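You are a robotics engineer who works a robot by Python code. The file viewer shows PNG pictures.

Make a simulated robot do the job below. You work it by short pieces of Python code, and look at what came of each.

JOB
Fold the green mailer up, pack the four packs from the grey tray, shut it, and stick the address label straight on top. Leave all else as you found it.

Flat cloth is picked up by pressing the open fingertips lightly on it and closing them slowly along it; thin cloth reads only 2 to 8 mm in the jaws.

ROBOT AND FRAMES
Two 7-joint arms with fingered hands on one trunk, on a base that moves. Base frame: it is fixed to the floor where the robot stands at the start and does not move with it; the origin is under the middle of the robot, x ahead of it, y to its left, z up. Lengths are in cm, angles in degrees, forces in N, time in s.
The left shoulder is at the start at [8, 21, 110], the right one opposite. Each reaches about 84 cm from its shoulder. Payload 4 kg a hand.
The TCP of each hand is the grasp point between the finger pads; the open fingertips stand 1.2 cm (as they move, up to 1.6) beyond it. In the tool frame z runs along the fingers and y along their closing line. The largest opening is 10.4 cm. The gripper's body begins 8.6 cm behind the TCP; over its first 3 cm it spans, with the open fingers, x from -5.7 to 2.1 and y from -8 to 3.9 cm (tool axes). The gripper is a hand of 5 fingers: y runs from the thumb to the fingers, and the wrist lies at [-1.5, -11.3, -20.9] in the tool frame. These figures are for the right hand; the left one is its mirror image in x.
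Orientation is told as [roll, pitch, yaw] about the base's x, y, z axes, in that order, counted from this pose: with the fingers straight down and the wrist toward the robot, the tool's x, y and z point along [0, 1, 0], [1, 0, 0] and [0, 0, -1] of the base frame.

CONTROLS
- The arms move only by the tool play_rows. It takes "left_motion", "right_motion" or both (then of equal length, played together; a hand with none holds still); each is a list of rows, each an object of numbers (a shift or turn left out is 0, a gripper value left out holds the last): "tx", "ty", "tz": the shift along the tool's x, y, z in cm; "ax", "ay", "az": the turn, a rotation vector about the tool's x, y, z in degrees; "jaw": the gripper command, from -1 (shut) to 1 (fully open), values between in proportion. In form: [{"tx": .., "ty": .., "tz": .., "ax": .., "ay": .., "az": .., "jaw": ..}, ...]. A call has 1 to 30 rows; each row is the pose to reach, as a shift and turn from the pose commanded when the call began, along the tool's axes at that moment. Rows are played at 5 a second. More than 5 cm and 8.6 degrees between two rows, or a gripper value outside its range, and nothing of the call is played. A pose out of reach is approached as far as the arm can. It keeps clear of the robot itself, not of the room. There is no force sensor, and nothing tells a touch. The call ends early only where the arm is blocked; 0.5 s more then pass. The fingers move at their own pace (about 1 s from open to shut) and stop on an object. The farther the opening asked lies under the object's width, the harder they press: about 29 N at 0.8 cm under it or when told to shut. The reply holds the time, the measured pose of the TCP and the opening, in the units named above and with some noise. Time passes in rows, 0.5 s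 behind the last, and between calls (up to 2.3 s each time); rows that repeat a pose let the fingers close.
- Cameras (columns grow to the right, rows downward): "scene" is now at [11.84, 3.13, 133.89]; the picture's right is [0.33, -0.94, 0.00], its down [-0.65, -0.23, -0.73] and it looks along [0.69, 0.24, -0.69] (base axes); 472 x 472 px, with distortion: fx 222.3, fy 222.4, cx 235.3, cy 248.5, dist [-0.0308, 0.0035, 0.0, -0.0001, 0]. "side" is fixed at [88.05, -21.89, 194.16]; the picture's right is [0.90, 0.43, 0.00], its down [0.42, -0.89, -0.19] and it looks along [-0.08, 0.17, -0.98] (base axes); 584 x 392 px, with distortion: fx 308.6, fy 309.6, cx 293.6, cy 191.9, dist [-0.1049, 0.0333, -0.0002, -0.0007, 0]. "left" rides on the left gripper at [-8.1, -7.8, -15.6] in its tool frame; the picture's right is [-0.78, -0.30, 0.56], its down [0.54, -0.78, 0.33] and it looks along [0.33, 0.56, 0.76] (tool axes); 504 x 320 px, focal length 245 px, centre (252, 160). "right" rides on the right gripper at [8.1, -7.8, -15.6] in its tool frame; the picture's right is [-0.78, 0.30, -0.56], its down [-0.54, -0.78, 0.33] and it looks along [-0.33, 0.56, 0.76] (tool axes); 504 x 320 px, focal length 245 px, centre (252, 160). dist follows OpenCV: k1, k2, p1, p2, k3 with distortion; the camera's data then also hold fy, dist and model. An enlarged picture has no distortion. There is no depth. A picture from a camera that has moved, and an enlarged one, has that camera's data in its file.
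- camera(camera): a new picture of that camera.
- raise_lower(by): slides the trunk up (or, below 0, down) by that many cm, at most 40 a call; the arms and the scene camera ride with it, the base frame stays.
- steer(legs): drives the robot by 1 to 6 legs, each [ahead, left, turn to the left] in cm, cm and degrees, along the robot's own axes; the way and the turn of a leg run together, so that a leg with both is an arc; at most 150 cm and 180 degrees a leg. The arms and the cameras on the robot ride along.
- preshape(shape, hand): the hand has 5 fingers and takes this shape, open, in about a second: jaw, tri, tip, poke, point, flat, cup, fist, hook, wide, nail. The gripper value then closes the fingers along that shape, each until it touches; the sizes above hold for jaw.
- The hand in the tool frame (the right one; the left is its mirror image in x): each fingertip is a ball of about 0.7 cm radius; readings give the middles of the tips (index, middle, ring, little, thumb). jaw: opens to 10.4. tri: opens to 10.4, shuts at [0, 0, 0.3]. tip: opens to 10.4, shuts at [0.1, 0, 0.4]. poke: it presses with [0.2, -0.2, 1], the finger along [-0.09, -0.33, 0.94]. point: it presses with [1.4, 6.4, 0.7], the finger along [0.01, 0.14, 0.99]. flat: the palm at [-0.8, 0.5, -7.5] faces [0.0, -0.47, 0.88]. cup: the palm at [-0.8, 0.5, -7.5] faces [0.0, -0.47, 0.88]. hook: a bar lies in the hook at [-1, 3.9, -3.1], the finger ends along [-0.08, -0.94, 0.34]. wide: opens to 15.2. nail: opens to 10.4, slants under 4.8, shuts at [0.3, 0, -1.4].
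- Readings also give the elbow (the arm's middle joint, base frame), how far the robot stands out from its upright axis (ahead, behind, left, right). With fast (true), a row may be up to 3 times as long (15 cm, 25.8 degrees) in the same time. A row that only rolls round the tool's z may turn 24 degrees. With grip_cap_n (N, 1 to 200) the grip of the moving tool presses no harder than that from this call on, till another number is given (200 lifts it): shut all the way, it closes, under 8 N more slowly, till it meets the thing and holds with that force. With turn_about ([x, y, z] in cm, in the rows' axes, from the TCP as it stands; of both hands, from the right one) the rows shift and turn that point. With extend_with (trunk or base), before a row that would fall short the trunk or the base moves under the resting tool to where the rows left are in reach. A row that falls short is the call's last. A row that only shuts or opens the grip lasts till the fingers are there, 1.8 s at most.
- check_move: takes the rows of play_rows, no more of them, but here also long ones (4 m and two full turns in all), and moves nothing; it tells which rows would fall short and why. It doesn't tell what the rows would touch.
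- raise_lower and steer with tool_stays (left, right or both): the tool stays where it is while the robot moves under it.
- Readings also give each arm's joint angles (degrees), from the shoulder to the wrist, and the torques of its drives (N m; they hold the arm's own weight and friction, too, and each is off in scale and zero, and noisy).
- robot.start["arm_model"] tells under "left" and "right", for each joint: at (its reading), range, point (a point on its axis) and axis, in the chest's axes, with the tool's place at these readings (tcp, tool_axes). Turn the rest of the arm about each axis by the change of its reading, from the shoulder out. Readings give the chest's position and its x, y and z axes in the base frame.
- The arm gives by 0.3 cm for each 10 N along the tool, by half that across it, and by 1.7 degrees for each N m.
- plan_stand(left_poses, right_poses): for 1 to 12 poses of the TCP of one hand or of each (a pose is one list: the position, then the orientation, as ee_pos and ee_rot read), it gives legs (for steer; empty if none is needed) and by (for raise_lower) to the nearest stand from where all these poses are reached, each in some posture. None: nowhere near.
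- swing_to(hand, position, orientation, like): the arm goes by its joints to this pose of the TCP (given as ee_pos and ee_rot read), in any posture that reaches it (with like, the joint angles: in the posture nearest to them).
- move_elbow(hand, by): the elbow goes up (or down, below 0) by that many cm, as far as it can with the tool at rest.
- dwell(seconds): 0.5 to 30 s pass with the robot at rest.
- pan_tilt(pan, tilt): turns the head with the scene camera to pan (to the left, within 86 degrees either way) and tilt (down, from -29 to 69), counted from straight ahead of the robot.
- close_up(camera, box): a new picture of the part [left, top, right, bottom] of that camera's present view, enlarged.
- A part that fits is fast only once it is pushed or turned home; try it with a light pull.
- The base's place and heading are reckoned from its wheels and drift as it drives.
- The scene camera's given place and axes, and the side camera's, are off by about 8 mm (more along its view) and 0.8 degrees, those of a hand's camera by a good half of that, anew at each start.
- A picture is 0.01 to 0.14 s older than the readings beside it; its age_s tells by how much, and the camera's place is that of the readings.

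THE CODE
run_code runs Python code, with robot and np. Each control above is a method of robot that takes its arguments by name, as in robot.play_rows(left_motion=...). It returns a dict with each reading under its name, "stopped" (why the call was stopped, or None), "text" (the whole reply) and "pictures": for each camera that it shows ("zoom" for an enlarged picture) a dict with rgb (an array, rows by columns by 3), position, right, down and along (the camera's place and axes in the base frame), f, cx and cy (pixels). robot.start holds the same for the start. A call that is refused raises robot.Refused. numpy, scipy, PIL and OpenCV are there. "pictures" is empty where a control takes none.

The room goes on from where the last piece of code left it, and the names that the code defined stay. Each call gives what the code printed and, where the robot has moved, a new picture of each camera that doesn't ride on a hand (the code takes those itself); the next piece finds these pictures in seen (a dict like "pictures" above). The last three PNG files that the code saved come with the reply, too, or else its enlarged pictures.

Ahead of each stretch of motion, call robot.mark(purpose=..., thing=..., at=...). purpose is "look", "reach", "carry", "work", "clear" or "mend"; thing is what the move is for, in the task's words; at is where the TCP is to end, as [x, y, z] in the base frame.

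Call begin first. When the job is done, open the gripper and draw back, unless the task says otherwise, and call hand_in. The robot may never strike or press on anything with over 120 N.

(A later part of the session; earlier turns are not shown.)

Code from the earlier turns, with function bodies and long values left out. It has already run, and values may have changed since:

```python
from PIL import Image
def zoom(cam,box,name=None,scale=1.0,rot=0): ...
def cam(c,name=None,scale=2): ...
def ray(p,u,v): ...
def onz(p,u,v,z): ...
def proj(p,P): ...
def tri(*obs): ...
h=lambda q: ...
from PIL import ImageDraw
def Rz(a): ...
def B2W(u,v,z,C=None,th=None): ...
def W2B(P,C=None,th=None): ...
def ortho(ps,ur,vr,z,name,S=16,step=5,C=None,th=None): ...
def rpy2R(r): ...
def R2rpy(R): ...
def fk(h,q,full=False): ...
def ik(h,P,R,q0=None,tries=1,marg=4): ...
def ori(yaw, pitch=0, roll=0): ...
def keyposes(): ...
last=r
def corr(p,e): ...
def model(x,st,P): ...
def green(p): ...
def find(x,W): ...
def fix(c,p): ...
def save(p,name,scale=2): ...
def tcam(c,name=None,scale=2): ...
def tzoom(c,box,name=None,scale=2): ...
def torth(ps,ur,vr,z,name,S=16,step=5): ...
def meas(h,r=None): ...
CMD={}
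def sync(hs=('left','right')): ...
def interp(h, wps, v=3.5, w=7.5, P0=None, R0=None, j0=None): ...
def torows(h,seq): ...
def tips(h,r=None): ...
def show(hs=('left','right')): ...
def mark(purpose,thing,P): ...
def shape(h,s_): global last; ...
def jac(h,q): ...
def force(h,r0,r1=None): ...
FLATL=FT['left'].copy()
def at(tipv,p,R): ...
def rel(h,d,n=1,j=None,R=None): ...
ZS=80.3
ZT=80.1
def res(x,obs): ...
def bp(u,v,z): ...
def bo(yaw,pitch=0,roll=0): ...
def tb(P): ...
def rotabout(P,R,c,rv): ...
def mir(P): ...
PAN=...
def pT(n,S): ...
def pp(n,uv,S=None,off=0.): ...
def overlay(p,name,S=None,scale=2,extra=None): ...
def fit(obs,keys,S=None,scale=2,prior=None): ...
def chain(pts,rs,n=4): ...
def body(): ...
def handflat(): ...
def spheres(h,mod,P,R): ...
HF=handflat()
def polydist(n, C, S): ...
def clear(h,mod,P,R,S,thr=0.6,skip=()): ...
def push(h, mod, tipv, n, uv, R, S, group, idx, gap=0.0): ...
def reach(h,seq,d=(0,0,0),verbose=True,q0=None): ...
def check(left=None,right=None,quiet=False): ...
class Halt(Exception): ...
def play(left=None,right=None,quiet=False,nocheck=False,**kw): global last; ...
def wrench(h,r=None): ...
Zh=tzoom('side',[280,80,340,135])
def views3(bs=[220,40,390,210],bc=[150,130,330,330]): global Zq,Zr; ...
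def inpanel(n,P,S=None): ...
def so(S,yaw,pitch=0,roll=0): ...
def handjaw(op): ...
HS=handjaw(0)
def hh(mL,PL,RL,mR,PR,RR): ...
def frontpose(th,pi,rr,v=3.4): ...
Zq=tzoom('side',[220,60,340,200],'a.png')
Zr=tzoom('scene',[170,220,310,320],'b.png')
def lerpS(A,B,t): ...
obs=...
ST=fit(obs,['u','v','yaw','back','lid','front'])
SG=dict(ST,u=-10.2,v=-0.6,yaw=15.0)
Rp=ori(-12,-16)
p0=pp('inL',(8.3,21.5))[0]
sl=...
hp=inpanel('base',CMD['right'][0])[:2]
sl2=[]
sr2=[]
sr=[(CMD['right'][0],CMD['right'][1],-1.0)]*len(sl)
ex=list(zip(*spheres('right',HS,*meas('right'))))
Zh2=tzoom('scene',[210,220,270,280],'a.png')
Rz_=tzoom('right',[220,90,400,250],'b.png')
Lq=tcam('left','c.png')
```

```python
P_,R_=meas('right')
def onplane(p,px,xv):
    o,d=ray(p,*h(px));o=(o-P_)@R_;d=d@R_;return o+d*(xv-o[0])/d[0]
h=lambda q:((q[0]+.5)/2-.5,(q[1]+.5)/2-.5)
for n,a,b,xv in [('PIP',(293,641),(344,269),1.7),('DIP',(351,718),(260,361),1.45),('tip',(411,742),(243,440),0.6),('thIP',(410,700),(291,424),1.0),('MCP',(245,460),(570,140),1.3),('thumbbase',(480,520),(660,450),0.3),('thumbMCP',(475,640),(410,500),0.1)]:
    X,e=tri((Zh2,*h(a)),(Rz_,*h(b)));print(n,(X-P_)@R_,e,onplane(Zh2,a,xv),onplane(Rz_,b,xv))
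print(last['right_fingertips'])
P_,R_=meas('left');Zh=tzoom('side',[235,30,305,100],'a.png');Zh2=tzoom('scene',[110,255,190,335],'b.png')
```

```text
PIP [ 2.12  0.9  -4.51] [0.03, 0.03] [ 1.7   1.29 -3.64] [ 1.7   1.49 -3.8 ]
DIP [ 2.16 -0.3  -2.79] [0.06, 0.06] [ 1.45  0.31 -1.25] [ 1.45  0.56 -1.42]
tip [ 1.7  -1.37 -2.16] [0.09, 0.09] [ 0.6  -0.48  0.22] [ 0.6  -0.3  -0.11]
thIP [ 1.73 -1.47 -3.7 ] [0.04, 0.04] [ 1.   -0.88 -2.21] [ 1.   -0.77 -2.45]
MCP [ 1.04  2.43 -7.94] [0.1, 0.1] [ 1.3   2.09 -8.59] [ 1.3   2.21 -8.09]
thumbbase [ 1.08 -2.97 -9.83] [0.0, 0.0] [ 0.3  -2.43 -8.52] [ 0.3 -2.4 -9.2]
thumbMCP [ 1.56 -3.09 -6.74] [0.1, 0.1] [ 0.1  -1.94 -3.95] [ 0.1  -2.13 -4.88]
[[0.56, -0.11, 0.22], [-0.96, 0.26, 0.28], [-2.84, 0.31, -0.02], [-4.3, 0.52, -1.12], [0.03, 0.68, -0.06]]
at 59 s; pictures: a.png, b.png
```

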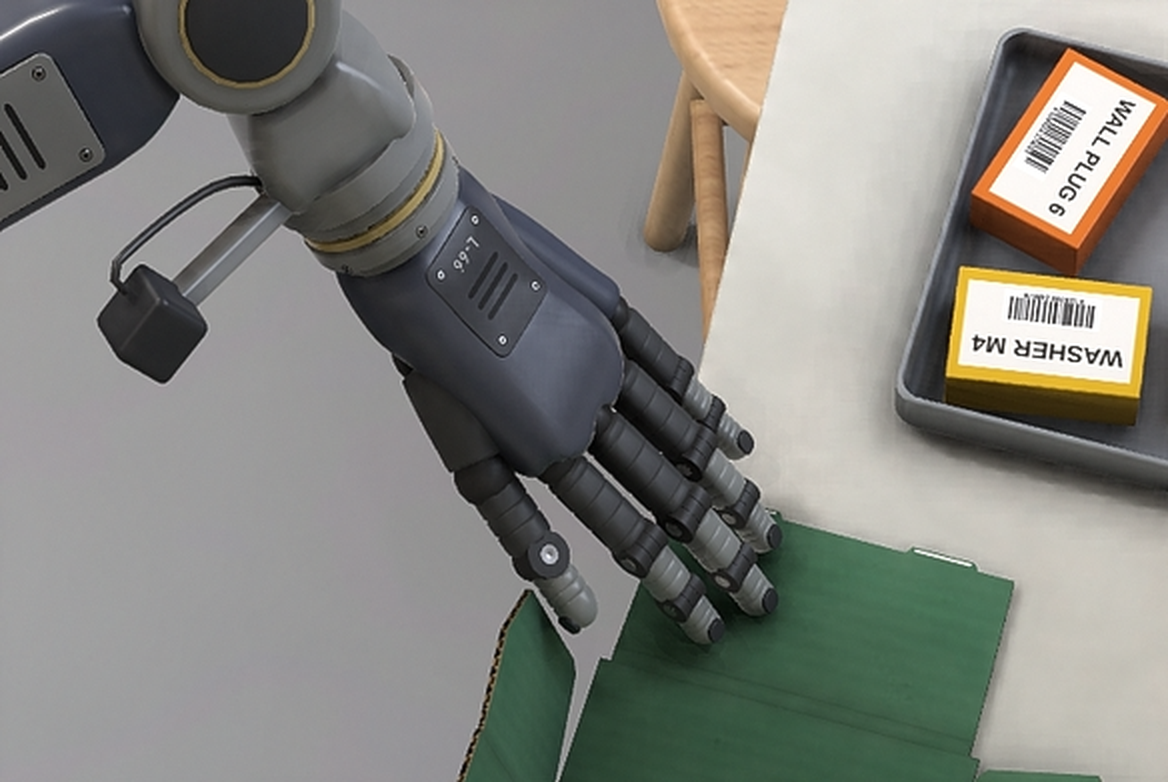

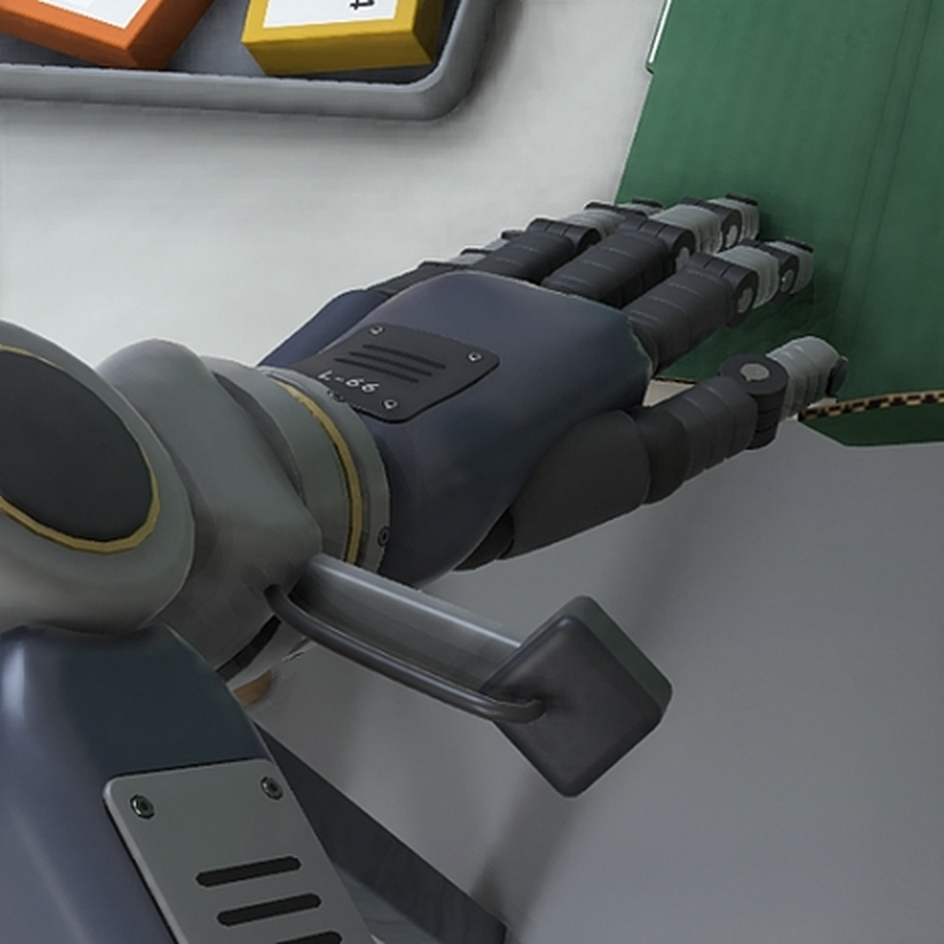

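```python
MCP=[(1.2,2.1,-8.0),(-0.9,2.4,-7.9),(-2.9,1.8,-8.2),(-4.6,0.6,-8.5)]
def body():
    o=[]
    for m_ in MCP: o+=chain([m_,(-1.5+(m_[0]+1.7)*0.6,-3.4,-11.4)],[1.25,1.85],3)
    o+=chain([(-1.5,-5.0,-12.7),(-1.5,-7.3,-15.7),(-1.5,-11.3,-20.9)],[3.2,3.7,4.8],2)
    o+=[(np.array([8.5,-8.3,-16.3]),2.0)]+chain([(8.1,-8.3,-16.3),(2,-7.5,-15.8)],[0.9,0.9],3)
    return o
def handflat(T=None):
    T=FLATL if T is None else T
    o=body()
    for m_,t in zip(MCP,T[:4]*[-1,1,1]): o+=chain([m_,t],[0.95,0.72],10)
    o+=chain([(0.9,-2.6,-9.5),(3.0,0.6,-7.3),T[4]*[-1,1,1]],[1.6,1.15,0.85],5)
    return o
def handjaw(op):
    o=body();y=op/2+0.7
    T=[(0.6,y,0.4),(-1.1,y,0.38),(-2.75,y+0.1,0.03),(-4.25,y+0.25-0.05*op,-1.25)]
    for m_,t in zip(MCP,T):
        pip=(0.5*(m_[0]+t[0]),m_[1]*0.3+1.5+0.33*op,-3.8-0.05*op+min(0,t[2]*0.7));o+=chain([m_,pip,t],[0.95,0.85,0.72],5)
    o+=chain([(0.3,-2.7,-9.3),(0.1,-2.4-0.2*op,-5.2),(0,-y-0.1,0.28)],[1.6,1.15,0.85],5)
    return o
print(FLATL)
HF=handflat();HS=handjaw(0)
def overlay(p,name,S=None,scale=2,extra=None):
    im=Image.fromarray(p['rgb']).resize((p['rgb'].shape[1]*scale,p['rgb'].shape[0]*scale),Image.LANCZOS);d=ImageDraw.Draw(im,'RGBA')
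    for n in PAN:
        P=pp(n,PAN[n][3]+PAN[n][3][:1],S)
        if ((P-p['position'])@p['along']).min()<1: continue
        q=(proj(p,P)+.5)*scale-.5;d.line([tuple(a) for a in q],fill=(255,60,255,170),width=1)
    for P,r_ in (extra or []):
        zz=(P-p['position'])@p['along']
        if zz<2: continue
        q=(proj(p,P)[0]+.5)*scale-.5;rr=r_*p['f']*scale/zz;d.ellipse([q[0]-rr,q[1]-rr,q[0]+rr,q[1]+rr],outline=(255,255,0,160))
    im.save(name)
ex=list(zip(*spheres('left',HF,*meas('left'))))
overlay(Zh,'a.png',extra=ex);overlay(Zh2,'b.png',extra=ex)
SG=dict(ST,u=-9.0,v=-0.7,yaw=15.0)
def bpS(S,u,v,z): return Rz(np.radians(S['yaw']))@np.array([u,v,0.])+np.array([S['u'],S['v'],ZS+z])
Sb=dict(SG,back=138,lid=0)
for yaw in (0,15):
  for pitch in (5,12,18):
    for u in (-3,-2.2,-1.4):
        R=so(SG,yaw,pitch);P=bpS(SG,u,0,1.1);print(yaw,pitch,u,clear('right',HS,P,R,Sb,1.0,skip=('base',)))
```

```text
[[-1.09  9.29 -2.16]
 [ 1.07 10.65 -1.91]
 [ 3.24  9.75 -2.38]
 [ 5.39  7.34 -3.41]
 [-4.13  5.62 -4.66]]
0 5 -3 {'lid': (-2.27, 16), 'tuck': (-3.76, 19), 'table': (0.1, 80)}
0 5 -2.2 {'lid': (-2.81, 16), 'tuck': (-4.17, 19), 'table': (0.1, 80)}
0 5 -1.4 {'back': (0.79, 42), 'lid': (-3.26, 16), 'tuck': (-3.63, 19), 'table': (0.1, 80)}
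0 12 -3 {'lid': (-1.22, 5), 'tuck': (-1.37, 19), 'table': (0.01, 80)}
0 12 -2.2 {'lid': (-1.55, 9), 'tuck': (-2.05, 19), 'table': (0.01, 80)}
0 12 -1.4 {'lid': (-1.76, 16), 'tuck': (-2.62, 19), 'table': (0.01, 80)}
0 18 -3 {'front': (0.45, 73), 'lid': (-1.34, 4), 'tuck': (0.71, 18), 'table': (-0.06, 80)}
0 18 -2.2 {'lid': (-1.19, 8), 'tuck': (0.1, 19), 'table': (-0.06, 80)}
0 18 -1.4 {'lid': (-1.52, 5), 'tuck': (-0.48, 19), 'table': (-0.06, 80)}
15 5 -3 {'lid': (-2.67, 16), 'tuck': (-4.2, 19), 'table': (0.1, 80)}
15 5 -2.2 {'lid': (-3.2, 16), 'tuck': (-3.66, 19), 'table': (0.1, 80)}
15 5 -1.4 {'back': (0.32, 53), 'lid': (-2.89, 17), 'tuck': (-3.13, 19), 'table': (0.1, 80)}
15 12 -3 {'lid': (-1.52, 9), 'tuck': (-2.07, 19), 'table': (0.01, 80)}
15 12 -2.2 {'lid': (-1.65, 16), 'tuck': (-2.64, 19), 'table': (0.01, 80)}
15 12 -1.4 {'back': (0.82, 54), 'lid': (-2.28, 17), 'tuck': (-3.17, 19), 'table': (0.01, 80)}
15 18 -3 {'front': (0.39, 72), 'lid': (-1.2, 8), 'tuck': (0.04, 19), 'table': (-0.06, 80)}
15 18 -2.2 {'lid': (-1.27, 9), 'tuck': (-0.54, 19), 'table': (-0.06, 80)}
15 18 -1.4 {'lid': (-1.49, 13), 'tuck': (-1.07, 19), 'table': (-0.06, 80)}
at 59 s; pictures: a.png, b.png
```

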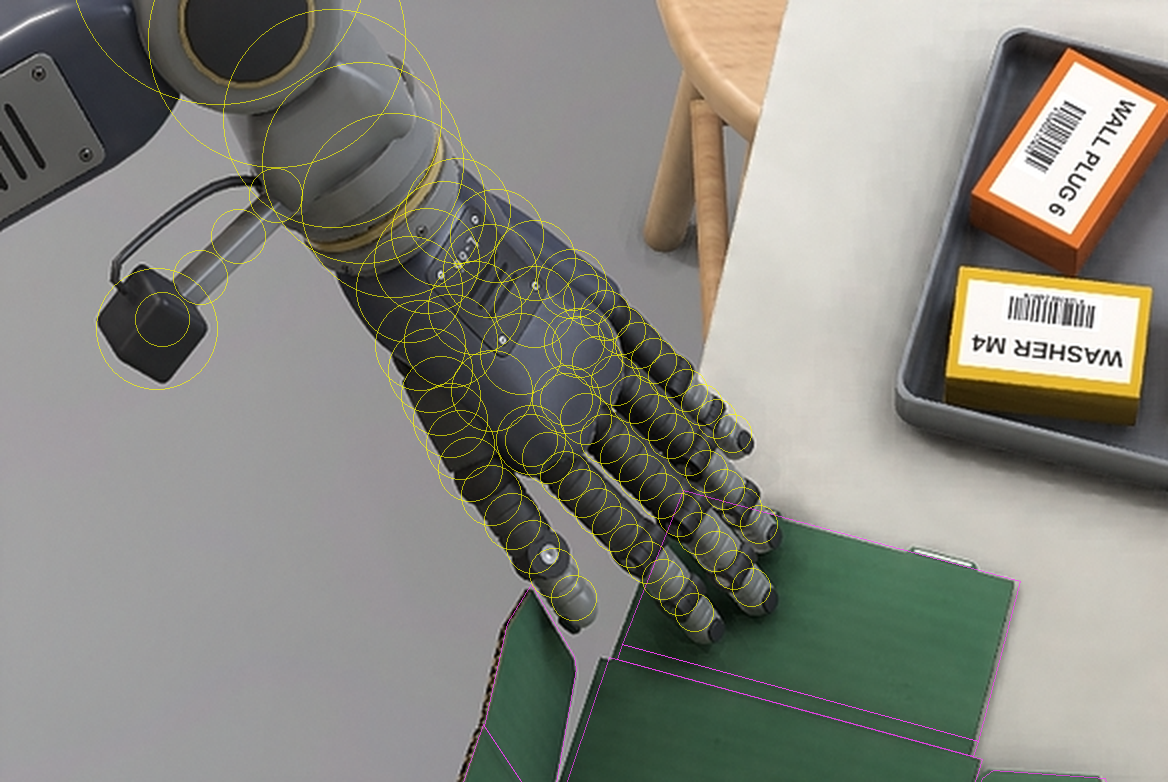

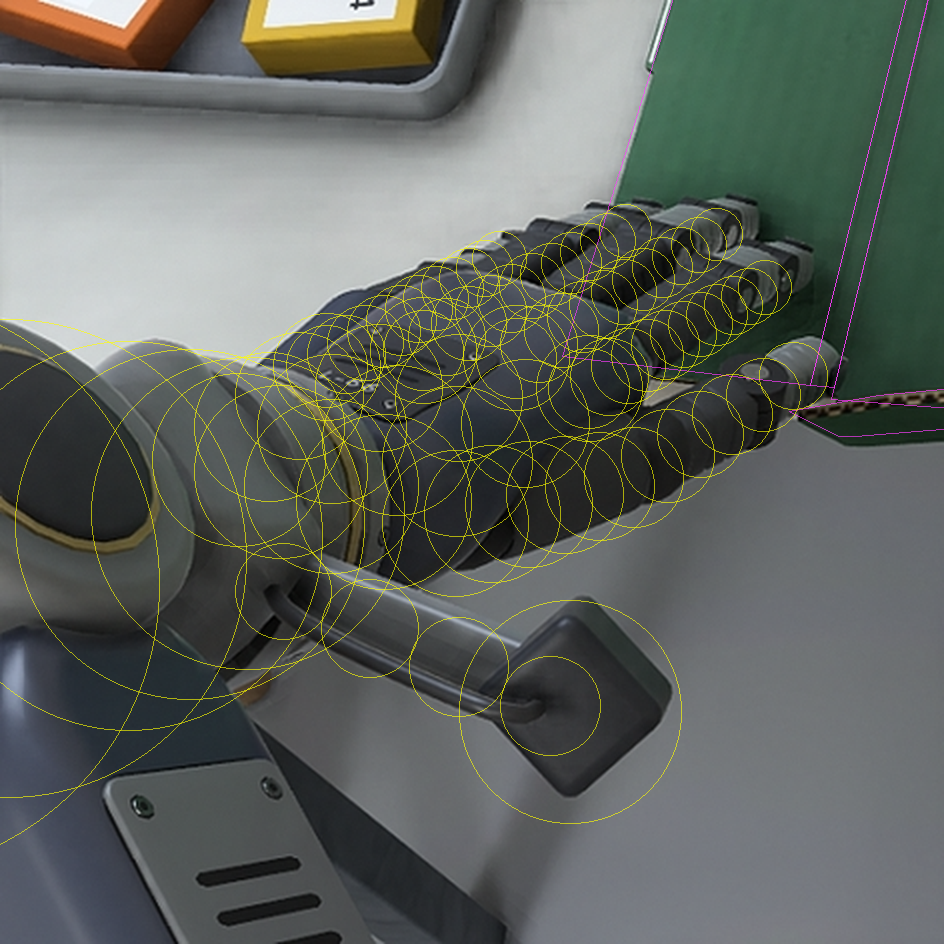

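```python
from scipy.optimize import minimize
def sdouter(groups,C,r_,S):
    # clearance of spheres that must stay on the outer side of these panels
    out=np.full(len(C),9.)
    for g in groups:
        d,z,ins=polydist(g,C,S);out=np.minimum(out,np.where(ins,-z,d)-r_-0.1)
    return out
def envd(C,r_):
    t=np.where(C[:,0]>-16.9,C[:,2]-ZT,np.hypot(C[:,0]+16.9,np.maximum(0,np.maximum(C[:,2]-ZT,77.6-C[:,2]))))-r_
    d=np.linalg.norm(np.maximum(0,np.maximum([-9.5,28.3,80]-C,C-[14.5,48,83.8])),axis=1)-r_
    return t,d
GB=['back','lid','beL','wingL']
TH_=FLATL[4]
sols=[];x0=np.array([13.,1.2,-90,15,8,22.])
for vt in (24,21,18,15.5,13,11.5,10):
    def parts(x):
        S=dict(SG,back=x[5],lid=0);R=so(SG,*x[2:5]);P=at(TH_,bpS(SG,x[0],vt,x[1]),R);C,r_=spheres('left',HF,P,R);t,d=envd(C,r_)
        return S,P,R,sdouter(GB,C,r_,S),t,d,np.minimum(polydist('inL',C,S)[0],polydist('sideL',C,S)[0])-r_
    def cost(x):
        S,P,R,a,t,d,s2=parts(x)
        return x[5]+200*(np.minimum(a-0.05,0)**2).sum()+400*(np.minimum(t-0.15,0)**2).sum()+200*(np.minimum(d-0.7,0)**2).sum()+200*(np.minimum(s2-0.4,0)**2).sum()+0.5*(x[0]-13)**2+0.01*(x[2]+88)**2+0.003*(x[4]-8)**2+5*min(0,x[5]-21)**2
    s_=minimize(cost,x0,method='Powell');x0=s_.x;S,P,R,a,t,d,s2=parts(x0)
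    print(vt,x0,'box',a.min().round(2),a.argmin(),'table',t.min().round(2),t.argmin(),'tray',d.min().round(2));sols.append((P,R,1.0))
reach('left',sols);
```

```text
24 [ 13.     6.38 -88.    15.     8.    20.9 ] box 1.95 47 table 4.82 36 tray 2.47
21 [ 13.     3.99 -88.    11.22   8.    20.9 ] box 0.35 47 table 2.18 36 tray 1.04
18 [ 13.     2.78 -88.     2.42   8.    20.9 ] box 0.2 80 table 0.37 36 tray 1.9
15.5 [ 14.41   2.09 -84.54  10.83   6.2   21.15] box 0.04 41 table 0.15 36 tray 0.7
13 [ 14.3    1.63 -83.07  15.08   9.12  24.63] box 0.04 39 table 0.15 36 tray 0.69
11.5 [ 13.8    1.77 -87.54  15.31   6.36  29.83] box 0.04 4 table 0.15 36 tray 0.69
10 [ 14.34   1.38 -93.37  17.58  10.31  30.75] box 0.04 0 table 0.15 36 tray 0.69
left max err 0.00 qmin [  14.   43.  -21.    8.   54.  -85. -119.] qmax [ 35.  57.  -8.  42.  68. -68. -95.]
at 59 s; pictures: none, as the robot has not moved
```

```python
def wallpose(S,r,v=0.5): return pp('front',(-7.4-r,v),S)[0],so(S,0,90-S['front'])
Pw,Rw=wallpose(ST,9.3);Pg,Rg=wallpose(ST,3.7)
sr=interp('right',[rel('right',(-0.5,0,3.5),R=Rz(np.radians(-6))@CMD['right'][1]),(bpS(ST,-4,0.8,9),so(ST,28,8),-0.5),(Pw,Rw,-0.1),(Pg,Rg,-0.1,3)],w=8.3)
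for a,b,j in sr: print(tb(a),j,clear('right',handjaw((j+1)*5.2),a,b,ST,0.7))
Rw1=so(SG,-82,4,4);Pw1=at(TH_,bpS(SG,12.5,28,7.5),Rw1)
sl=interp('left',[rel('left',(0.5,1.0,4.0)),(Pw1,Rw1,1.0,len(sr)-2)])
for a,b,j in sl: print(a+b@FLATL[1],clear('left',HF,a,b,ST,1.0),clear('left',HF,a,b,SG,1.0))
mark('reach','front wall of the green mailer',Pg)
play(sl,sr)
play(right=[(Pg,Rg,-1.0)],grip_cap_n=15);print(last['right_fingertips'])
mv=[(*wallpose(lerpS(ST,SG,t),3.7),-1.0) for t in (0.12,0.33,0.56,0.78,0.93,1.0)]
mark('carry','green mailer',mv[-1][0])
play(right=mv)
views3([220,40,390,210],[150,160,330,330]);Rq=tcam('right','c.png')
```

```text
[1.48 2.29 2.6 ] -1.0 {}
[1.23 2.27 4.35] -1.0 {}
[-0.08  1.9   5.51] -0.875 {}
[-1.38  1.54  6.67] -0.75 {}
[-2.69  1.17  7.84] -0.625 {}
[-4.   0.8  9. ] -0.5 {}
[-5.5   0.73  8.96] -0.4 {}
[-7.01  0.65  8.91] -0.3 {}
[-8.51  0.57  8.87] -0.19999999999999996 {}
[-10.02   0.5    8.82] -0.09999999999999998 {}
[-9.49  0.5   7.03] -0.1 {}
[-8.97  0.5   5.24] -0.1 {}
[-8.44  0.5   3.45] -0.1 {}
[-13.13  21.77  81.95] {'feL': (0.77, 80), 'inL': (0.93, 47)} {'inL': (0.93, 47)}
[-12.88  22.27  83.95] {} {}
[-11.13  22.51  84.12] {} {}
[-9.45 22.76 84.3 ] {} {}
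[-7.84 23.04 84.48] {} {}
[-6.31 23.36 84.66] {} {}
[-4.84 23.71 84.84] {} {}
[-3.43 24.11 85.02] {} {}
[-2.08 24.56 85.19] {} {}
[-0.79 25.05 85.35] {} {}
[ 0.45 25.61 85.5 ] {} {}
[ 1.65 26.23 85.65] {} {}
[ 2.8  26.91 85.78] {} {}
left pos [-1.97 36.07 82.7 ] err [ 0.18 -0.12 -0.36] rerr [-0.72 -0.09  0.19] w 9.6 
   q [ 50.7  52.3 -50.   47.2  78.8 -80.4 -88.7] tq [ 0.77 12.6   3.48  5.11  0.86  0.18  0.01]
right pos [-20.07  -0.69  83.76] err [ 0.03 -0.15  0.01] rerr [-0.36  0.28  0.28] w 4.55 
   q [-29.6  -8.  -23.4 109.3 -47.9 -71.8  58.5] tq [ 0.27  3.06  0.01  6.9  -0.79  0.54 -0.06]
right pos [-20.12  -0.7   83.74] err [-0.02 -0.16 -0.01] rerr [-0.46  0.29  0.35] w 0.0 
   q [-29.6  -8.1 -23.4 109.3 -47.9 -71.7  58.4] tq [ 0.39  3.52  0.12  6.7  -0.76  0.5   0.01]
[[0.65, 0.61, 0.39], [-1.11, 0.6, 0.3], [-2.83, 0.51, -0.02], [-4.24, 0.51, -1.19], [0.09, -0.58, 0.36]]
right pos [-17.18  -2.4   83.64] err [ 0.1   0.   -0.11] rerr [-0.34  0.17 -0.08] w 0.0 
   q [-25.4 -12.9  -8.  113.3 -20.3 -50.1  22.6] tq [-0.04  3.45 -0.18  7.04 -0.18  1.03 -0.04]
at 67 s; pictures: scene, side, a.png, b.png, c.png
```

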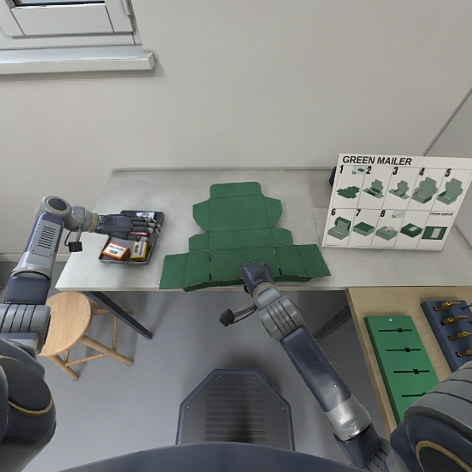

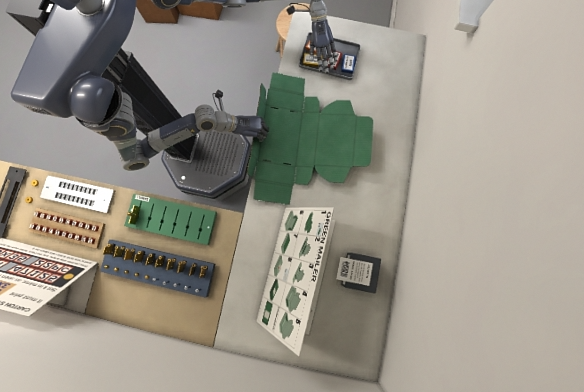

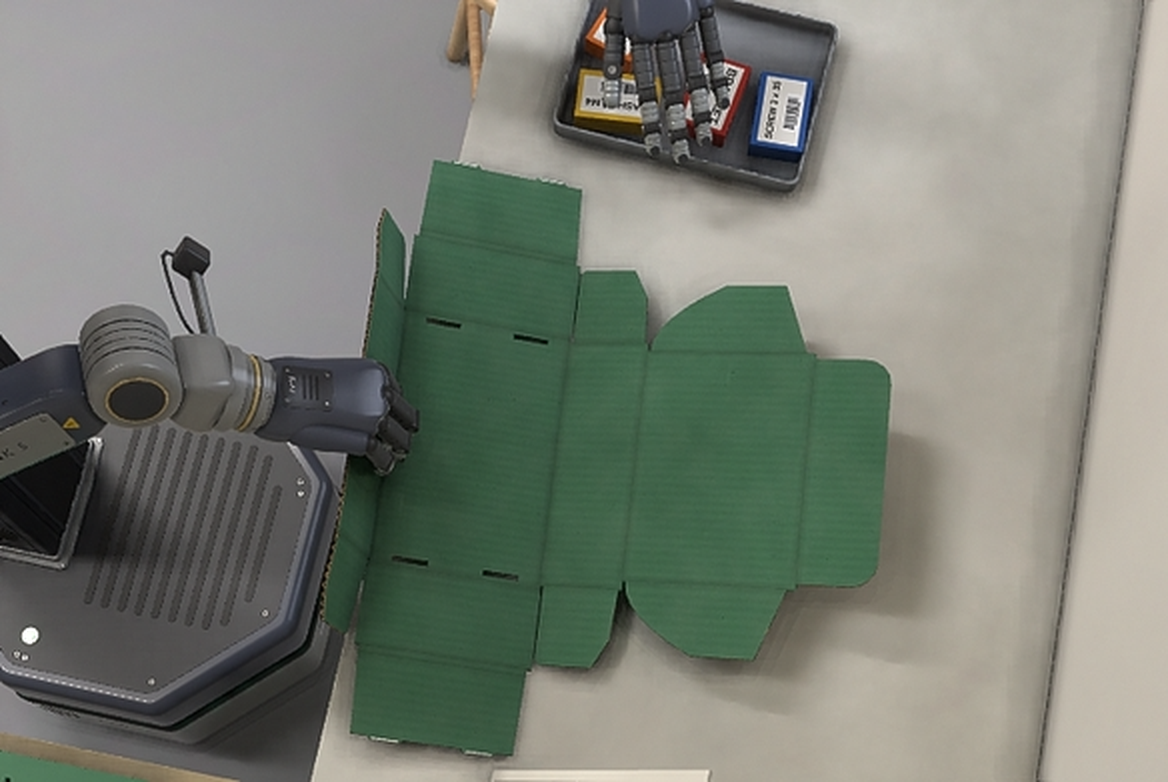

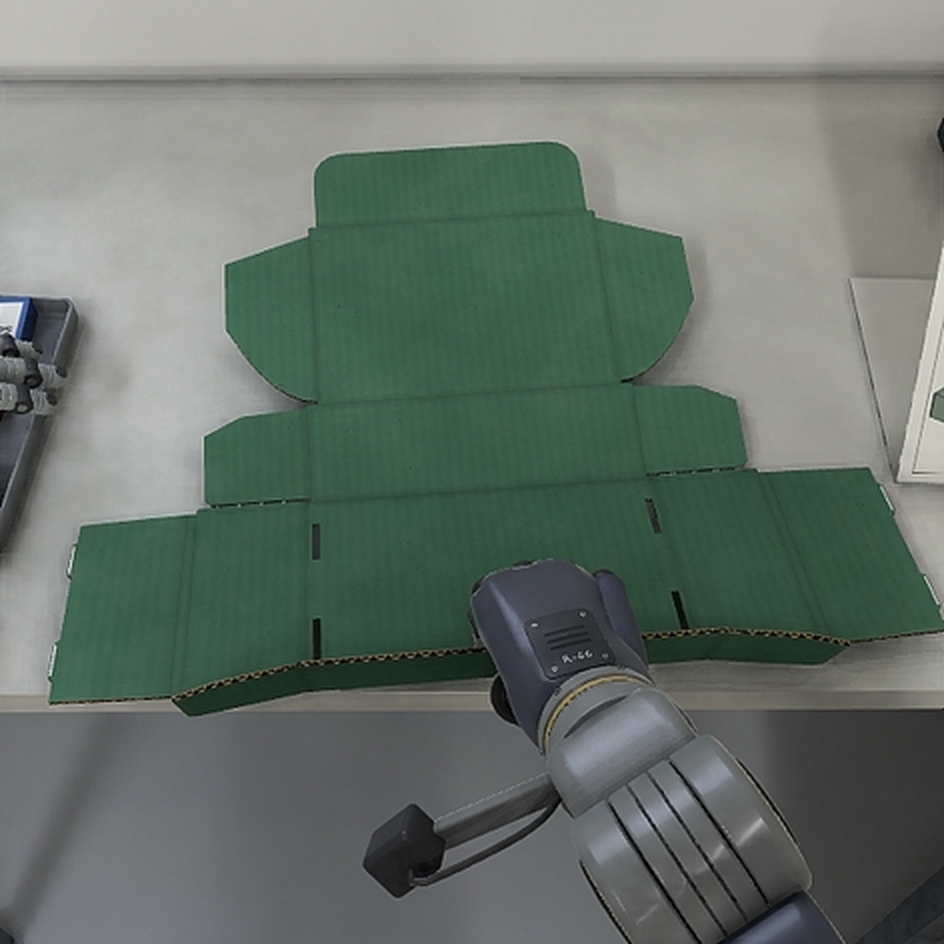

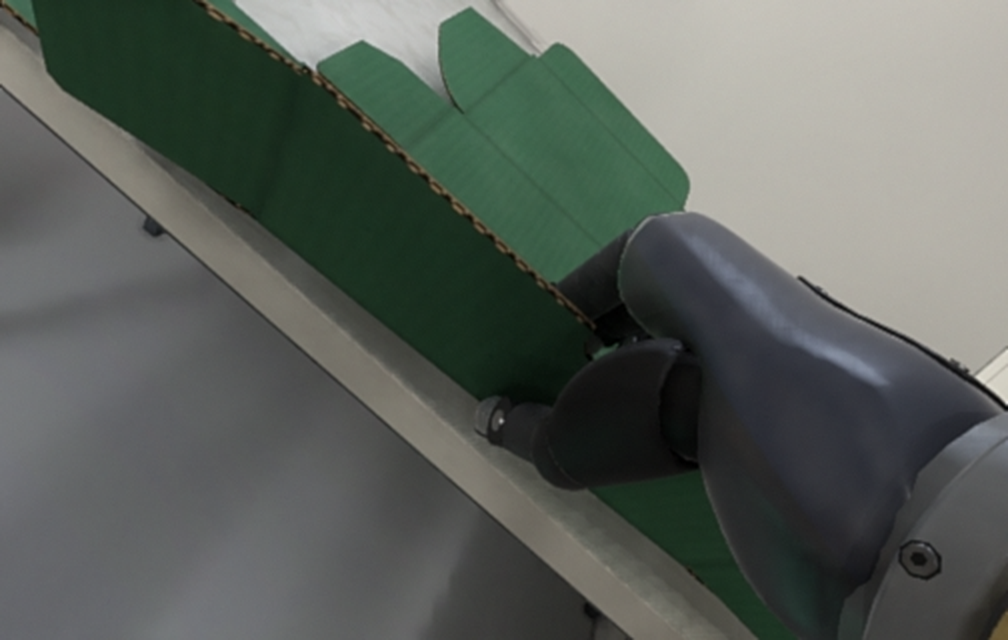

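```python
obs=[(Zq,(434,160),'inL',(-6.8,26.05)),(Zq,(582,189),'inL',(6.75,26.05)),(Zq,(350,733),'inR',(-6.8,-26.05)),(Zq,(513,756),'inR',(6.75,-26.05)),(Zq,(787,286),'wingL',(25.8,16.5)),(Zq,(756,659),'wingR',(25.8,-16.5)),(Zq,(384,208),'feL',(-12.7,18.1)),(Zq,(637,271),'beL',(12.55,18.1)),
 (Zr,(81,527),'inL',(6.75,26.05)),(Zr,(50,702),'inL',(-6.8,26.05)),(Zr,(868,468),'inR',(6.75,-26.05)),(Zr,(225,265),'wingL',(25.8,16.5)),(Zr,(682,237),'wingR',(25.8,-16.5)),(Zr,(205,437),'beL',(12.55,18.1)),(Zr,(173,699),'feL',(-12.7,18.1)),(Zr,(848,643),'feR',(-12.7,-18.1)),(Zr,(736,399),'beR',(12.55,-18.1))]
Sx=fit(obs,['u','v','z','yaw','tilt','roll','back','front'])
```

```text
{'u': -9.63, 'v': -2.25, 'z': 81.52, 'yaw': 5.16, 'tilt': -8.52, 'roll': 0.14, 'back': 20.99, 'front': 67.6} res [-0.3  1.1 -0.1  0.8  0.3 -1.  -0.7 -1.2 -1.4  0.3 -4.4 -0.6 -0.8  1.2 -1.1  0.4  0.7 -3.1  0.7 -1.  -1.3 -1.5  0.4  0.2 -1.  -0.3 -0.  -0.5  0.4
  0.7  0.  -1.2 -2.   0.6]
at 67 s; pictures: none, as the robot has not moved
```

```python
def carry(hn,n,SA,SB):
    Ra,ta=pT(n,SA);Rb,tb_=pT(n,SB);Q=Rb@Ra.T;return Q@(CMD[hn][0]-ta)+tb_,Q@CMD[hn][1]
SG=dict(Sx,u=-9.0,v=-0.7,yaw=15.0,z=80.3,tilt=-0.7,roll=0,front=75.3)
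mv=[(*carry('right','front',Sx,lerpS(Sx,SG,t)),-1.0) for t in (0.2,0.5,0.8,1.0)]
print(mv[-1][0],clear('right',HS,*mv[-1][:2],SG))
mark('carry','green mailer',mv[-1][0])
play(right=mv)
views3([220,40,390,210],[150,160,330,330])
```

```text
[-16.6   -2.18  81.52] {'base': (0.13, 36), 'front': (-0.25, 36), 'table': (0.13, 80)}
right pos [-16.62  -2.39  81.47] err [-0.02 -0.21 -0.05] rerr [-0.44 -0.05  0.07] w 0.0 
   q [-26.5 -13.1  -0.2 109.2  -2.3 -42.6   2.1] tq [ 0.16  2.42  0.01  7.01  0.07  1.13 -0.04]
at 68 s; pictures: scene, side, a.png, b.png
```

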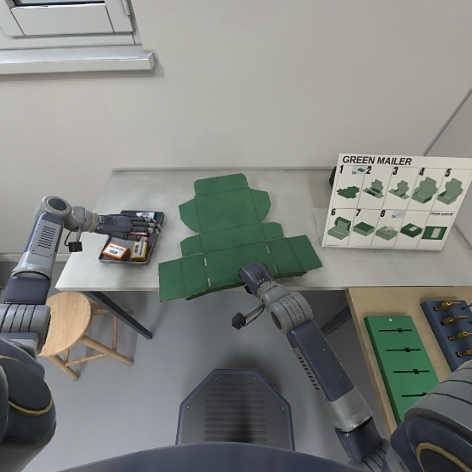

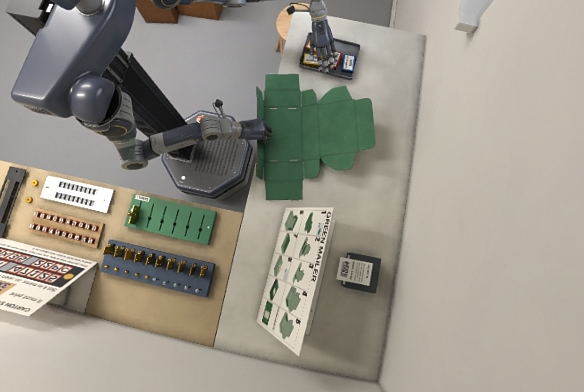

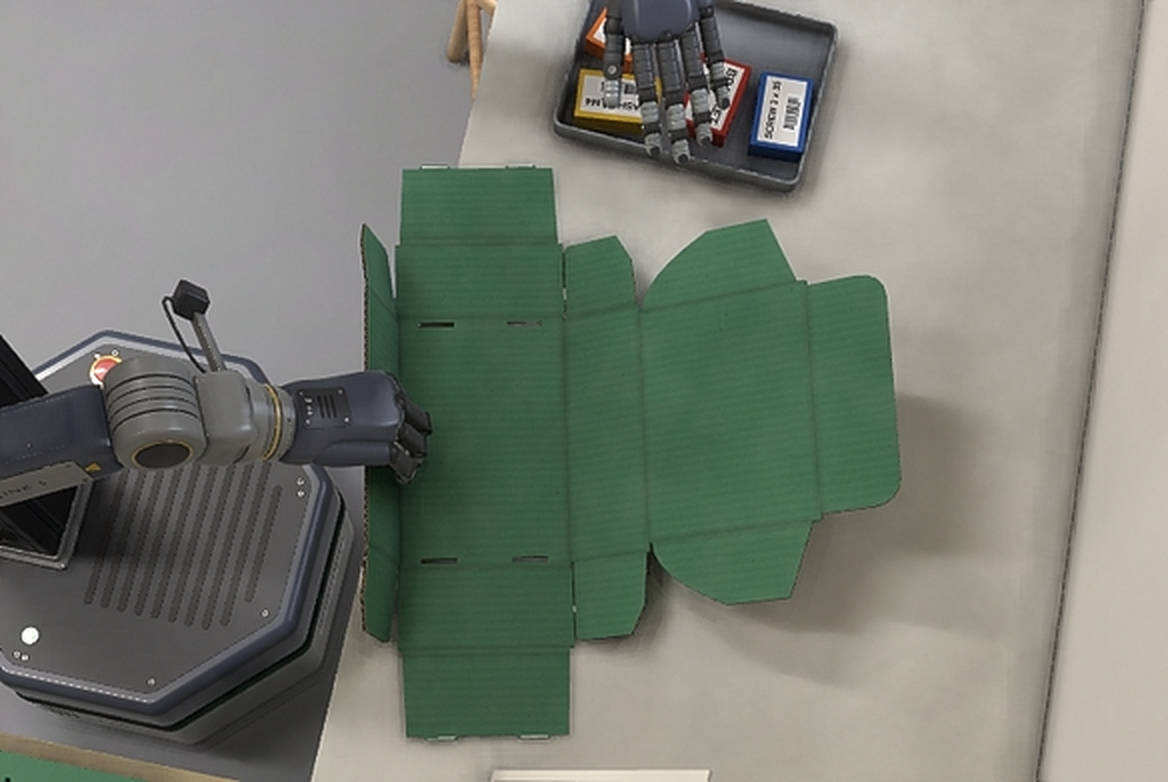

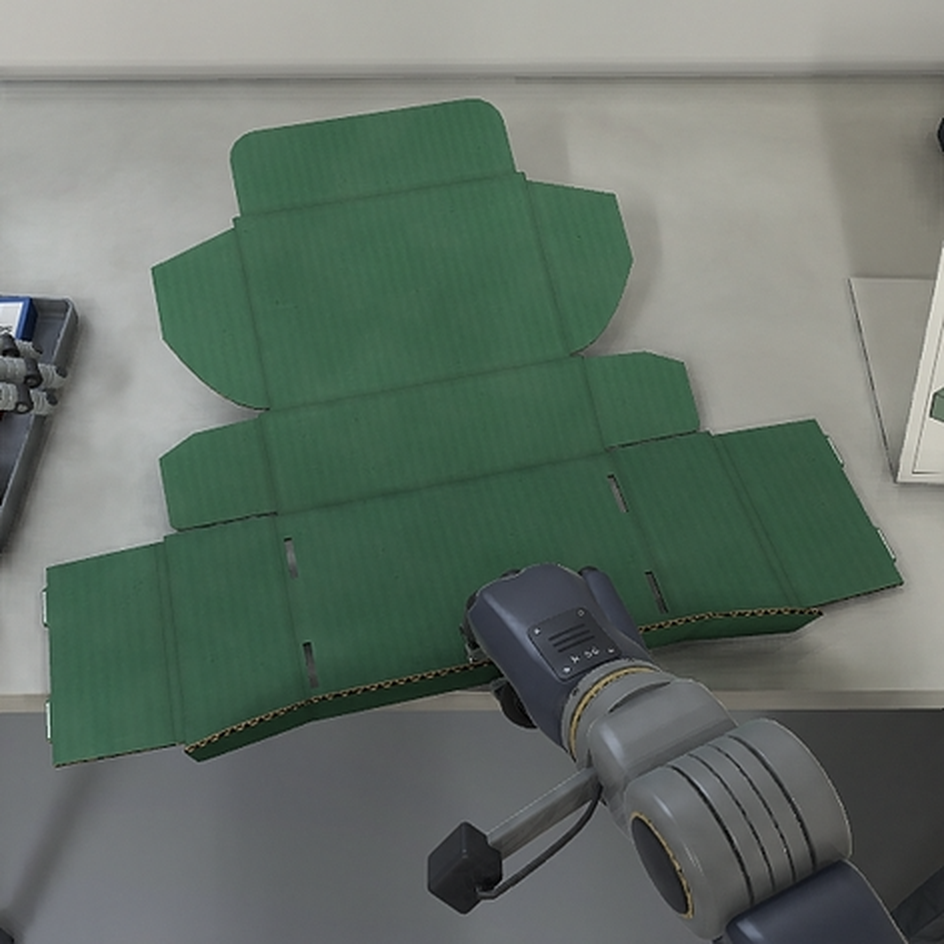

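```python
obs=[(Zq,(403,170),'inL',(-6.8,26.05)),(Zq,(553,169),'inL',(6.75,26.05)),(Zq,(407,738),'inR',(-6.8,-26.05)),(Zq,(569,733),'inR',(6.75,-26.05)),(Zq,(766,219),'wingL',(25.8,16.5)),(Zq,(791,598),'wingR',(25.8,-16.5)),(Zq,(363,224),'feL',(-12.7,18.1)),(Zq,(616,236),'beL',(12.55,18.1)),
 (Zr,(47,568),'inL',(6.75,26.05)),(Zr,(55,766),'inL',(-6.8,26.05)),(Zr,(814,420),'inR',(6.75,-26.05)),(Zr,(903,583),'inR',(-6.8,-26.05)),(Zr,(152,269),'wingL',(25.8,16.5)),(Zr,(615,194),'wingR',(25.8,-16.5)),(Zr,(160,457),'beL',(12.55,18.1)),(Zr,(186,751),'feL',(-12.7,18.1)),(Zr,(821,612),'feR',(-12.7,-18.1)),(Zr,(685,361),'beR',(12.55,-18.1))]
ST=fit(obs,['u','v','z','yaw','tilt','roll','back','front'],S=SG)
ST.update(z=80.2,tilt=0,roll=0,front=74.5);BX=[ST['u'],ST['v'],ST['yaw']]
Pc,Rc=CMD['right'];up=-Rc[:,2]
RH=bo(0,22);PH=bp(-1.9,1.5,1.0)
sr=[(Pc,Rc,-0.65)]+interp('right',[(Pc+up*7.4,Rc,-0.45),(bp(-6.0,1.2,9.0),bo(0,19),-0.7),(bp(-3.4,1.5,5.0),RH,-1.0),(PH+[0,0,1.0],RH,-1.0),(PH+[0,0,-0.55],RH,-1.0,2)],j0=-0.65)
for a,b,j in sr: print(tb(a),round(j,2),clear('right',handjaw((j+1)*5.2),a,b,ST,0.5))
def thp(u,v,z,yaw,pi,ro): R=bo(yaw,pi,ro);return (at(TH_,bp(u,v,z),R),R,1.0)
sl=interp('left',[thp(13.4,22.5,4.4,-85,7,6)+(3,),thp(14,18,2.8,-85,7,6)+(2,),thp(14.4,15.5,2.3,-84.5,11,6)+(2,),thp(14.2,13,1.95,-84,15,9)+(2,)])
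for a,b,j in sl: print(tb(a+b@TH_),clear('left',HF,a,b,ST,0.5))
ARC=[]
GALL=np.arange(len(HF))
for th,r_,v_,o in [(32,6.4,11.3,(-87,16,8)),(45,6.3,10.3,(-88,18,7)),(59,6.2,9.7,(-88,20,5)),(73,6.1,9.4,(-88,21,4)),(87,6.0,9.3,(-88,21,3)),(101,5.9,9.3,(-88,20,2)),(114,5.8,9.3,(-88,18,0)),(127,5.7,9.3,(-88,16,0)),(138,5.6,9.3,(-88,14,0))]:
    S=dict(ST,back=th,lid=0);R=bo(*o);P=push('left',HF,TH_,'back',(7.35+r_,v_),R,S,GB,GALL);ARC.append((P,R,1.0))
    print(th,tb(P+R@TH_),clear('left',HF,P,R,S,0.5),hh(HF,P,R,HS,PH,RH))
print(check(sl+ARC,sr));reach('left',sl+ARC);
```

```text
{'u': -9.02, 'v': -1.01, 'z': 80.49, 'yaw': 13.25, 'tilt': -0.06, 'roll': 0.1, 'back': 20.67, 'front': 74.04} res [-0.1  0.9 -1.  -1.  -0.9 -1.5 -1.  -0.1 -0.8  1.  -3.1 -1.7 -0.4  0.6  0.3  0.4  0.6 -2.4  0.8 -1.6 -0.  -2.  -1.7  0.1  0.5 -0.  -0.2  0.1  0.1
  0.8  1.1  0.4  0.6 -1.1 -2.4  1.2]
[-7.65  0.6   1.22] -0.65 {'table': (0.45, 80)}
[-8.33  0.46  3.59] -0.58 {}
[-9.02  0.33  5.96] -0.52 {}
[-9.7   0.2   8.32] -0.45 {}
[-7.85  0.7   8.66] -0.57 {'front': (0.32, 80)}
[-6.   1.2  9. ] -0.7 {}
[-4.7   1.35  7.  ] -0.85 {}
[-3.4  1.5  5. ] -1.0 {}
[-1.9  1.5  2. ] -1.0 {}
[-1.9   1.5   1.23] -1.0 {'base': (-0.18, 80), 'table': (0.02, 80)}
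[-1.9   1.5   0.45] -1.0 {'base': (-0.94, 80), 'front': (0.25, 70), 'table': (-0.76, 80)}
[12.28 26.6   6.47] {}
[12.84 24.55  5.44] {}
[13.4 22.5  4.4] {}
[13.7  20.25  3.6 ] {}
[14.  18.   2.8] {}
[14.2  16.75  2.55] {'beL': (0.33, 80), 'wingL': (0.18, 42), 'table': (0.47, 36)}
[14.4 15.5  2.3] {'beL': (0.02, 80), 'wingL': (-0.07, 41), 'table': (0.35, 36)}
[14.3  14.25  2.13] {'beL': (-0.16, 80), 'wingL': (-0.54, 40), 'table': (0.41, 36)}
[14.2  13.    1.95] {'beL': (-0.31, 79), 'wingL': (-0.94, 39), 'table': (0.45, 36)}
32 [13.61 11.3   1.96] {'beL': (-0.0, 76), 'wingL': (0.07, 0), 'table': (0.48, 36)} 15.76
45 [12.7  10.3   3.46] {'back': (0.22, 79), 'beL': (0.01, 77), 'wingL': (-0.0, 0)} 14.45
59 [11.42  9.7   4.69] {'back': (0.04, 79), 'lid': (0.27, 79), 'beL': (0.0, 77), 'wingL': (0.32, 79)} 13.02
73 [10.06  9.4   5.45] {'back': (0.02, 80), 'lid': (0.28, 79), 'beL': (0.1, 78), 'wingL': (0.37, 79)} 11.69
87 [8.63 9.3  5.84] {'back': (0.02, 80), 'lid': (0.4, 79), 'beL': (0.2, 78), 'wingL': (0.49, 79)} 10.45
101 [7.18 9.3  5.88] {'back': (0.02, 80), 'beL': (0.29, 78)} 9.28
114 [5.88 9.3  5.59] {'back': (0.02, 80), 'beL': (0.4, 78)} 8.29
127 [4.69 9.3  5.04] {'back': (0.02, 80), 'beL': (0.47, 79)} 7.48
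138 [3.84 9.3  4.37] {'back': (0.02, 80)} 6.98
True
left max err 0.00 qmin [  21.   32.  -48.   26.   65.  -79. -105.] qmax [ 47.  52. -27.  59.  80. -66. -84.]
at 68 s; pictures: scene, side
```

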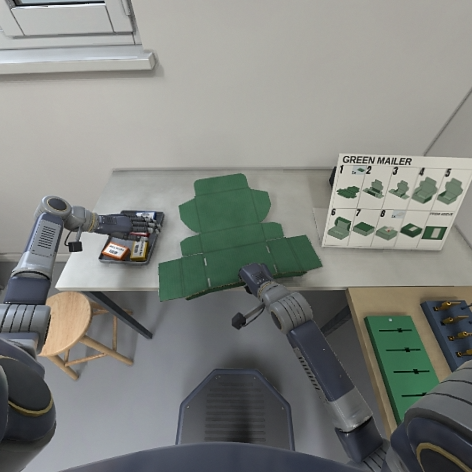

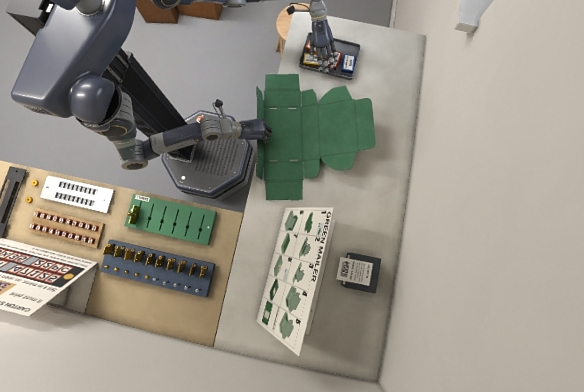

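```python
mark('reach','back wall of the green mailer',sl[-1][0])
play(right=sr[:1],grip_cap_n=200,quiet=True)
n=len(sr)-1
play(left=[(CMD['left'][0],CMD['left'][1],1.0)]*(n-5)+sl[:5],right=sr[1:]);print(tb(tips('right')),tb(tips('left')));rF=last
mark('work','back wall of the green mailer',ARC[2][0])
play(left=sl[5:]+ARC[:3]);show(['right']);print(tb(tips('left')),force('left',rF))
views3([220,40,390,210],[150,140,330,330]);Lq=tcam('left','c.png')
```

```text
left pos [ 3.38 25.93 77.96] err [ 0.12 -0.04 -0.28] rerr [-0.54  0.03  0.12] w 9.6 
   q [ 32.8  52.9 -48.1  31.7  84.  -68.9 -96.5] tq [ 0.06 13.95  2.87  4.92  0.98 -0.03 -0.04]
right pos [-11.28   0.15  81.13] err [-0.07  0.13  0.38] rerr [-0.27 -0.47  0.1 ] w 0.0 
   q [-26.5  -4.5  -7.5  98.2 -28.9 -39.4  32.9] tq [ 0.6   2.01  0.59  3.    0.06 -0.31 -0.11]
[[-1.31  2.36  0.68]
 [-1.61  0.62  0.81]
 [-1.64 -1.18  0.85]
 [-1.83 -2.7   2.2 ]
 [-1.67  1.6   0.97]] [[17.59 14.09  1.27]
 [19.93 13.16  1.11]
 [22.1  14.37  1.56]
 [23.86 17.34  2.13]
 [14.13 17.97  2.58]]
left pos [ 3.19 16.12 78.93] err [-0.04  0.2  -0.11] rerr [-0.31  0.01  0.21] w 9.6 
   q [ 26.2  47.4 -41.2  34.   90.4 -68.4 -99.3] tq [-1.02 13.31  2.6   6.72  1.49 -0.67  0.05]
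right pos [-11.26   0.01  81.26] err [-0.04 -0.01  0.51] rerr [-0.24 -0.57  0.2 ] w 0.0 
   q [-26.5  -4.5  -7.5  98.2 -28.9 -39.4  32.9] tq [ 0.31  1.03  0.13  3.21  0.17 -0.42 -0.12]
[[14.69  5.66  4.21]
 [17.13  4.68  4.12]
 [19.21  5.76  4.45]
 [21.01  8.57  4.67]
 [11.7   9.81  4.61]] [ 3.37  2.27 -3.21]
at 74 s; pictures: scene, side, a.png, b.png, c.png
```

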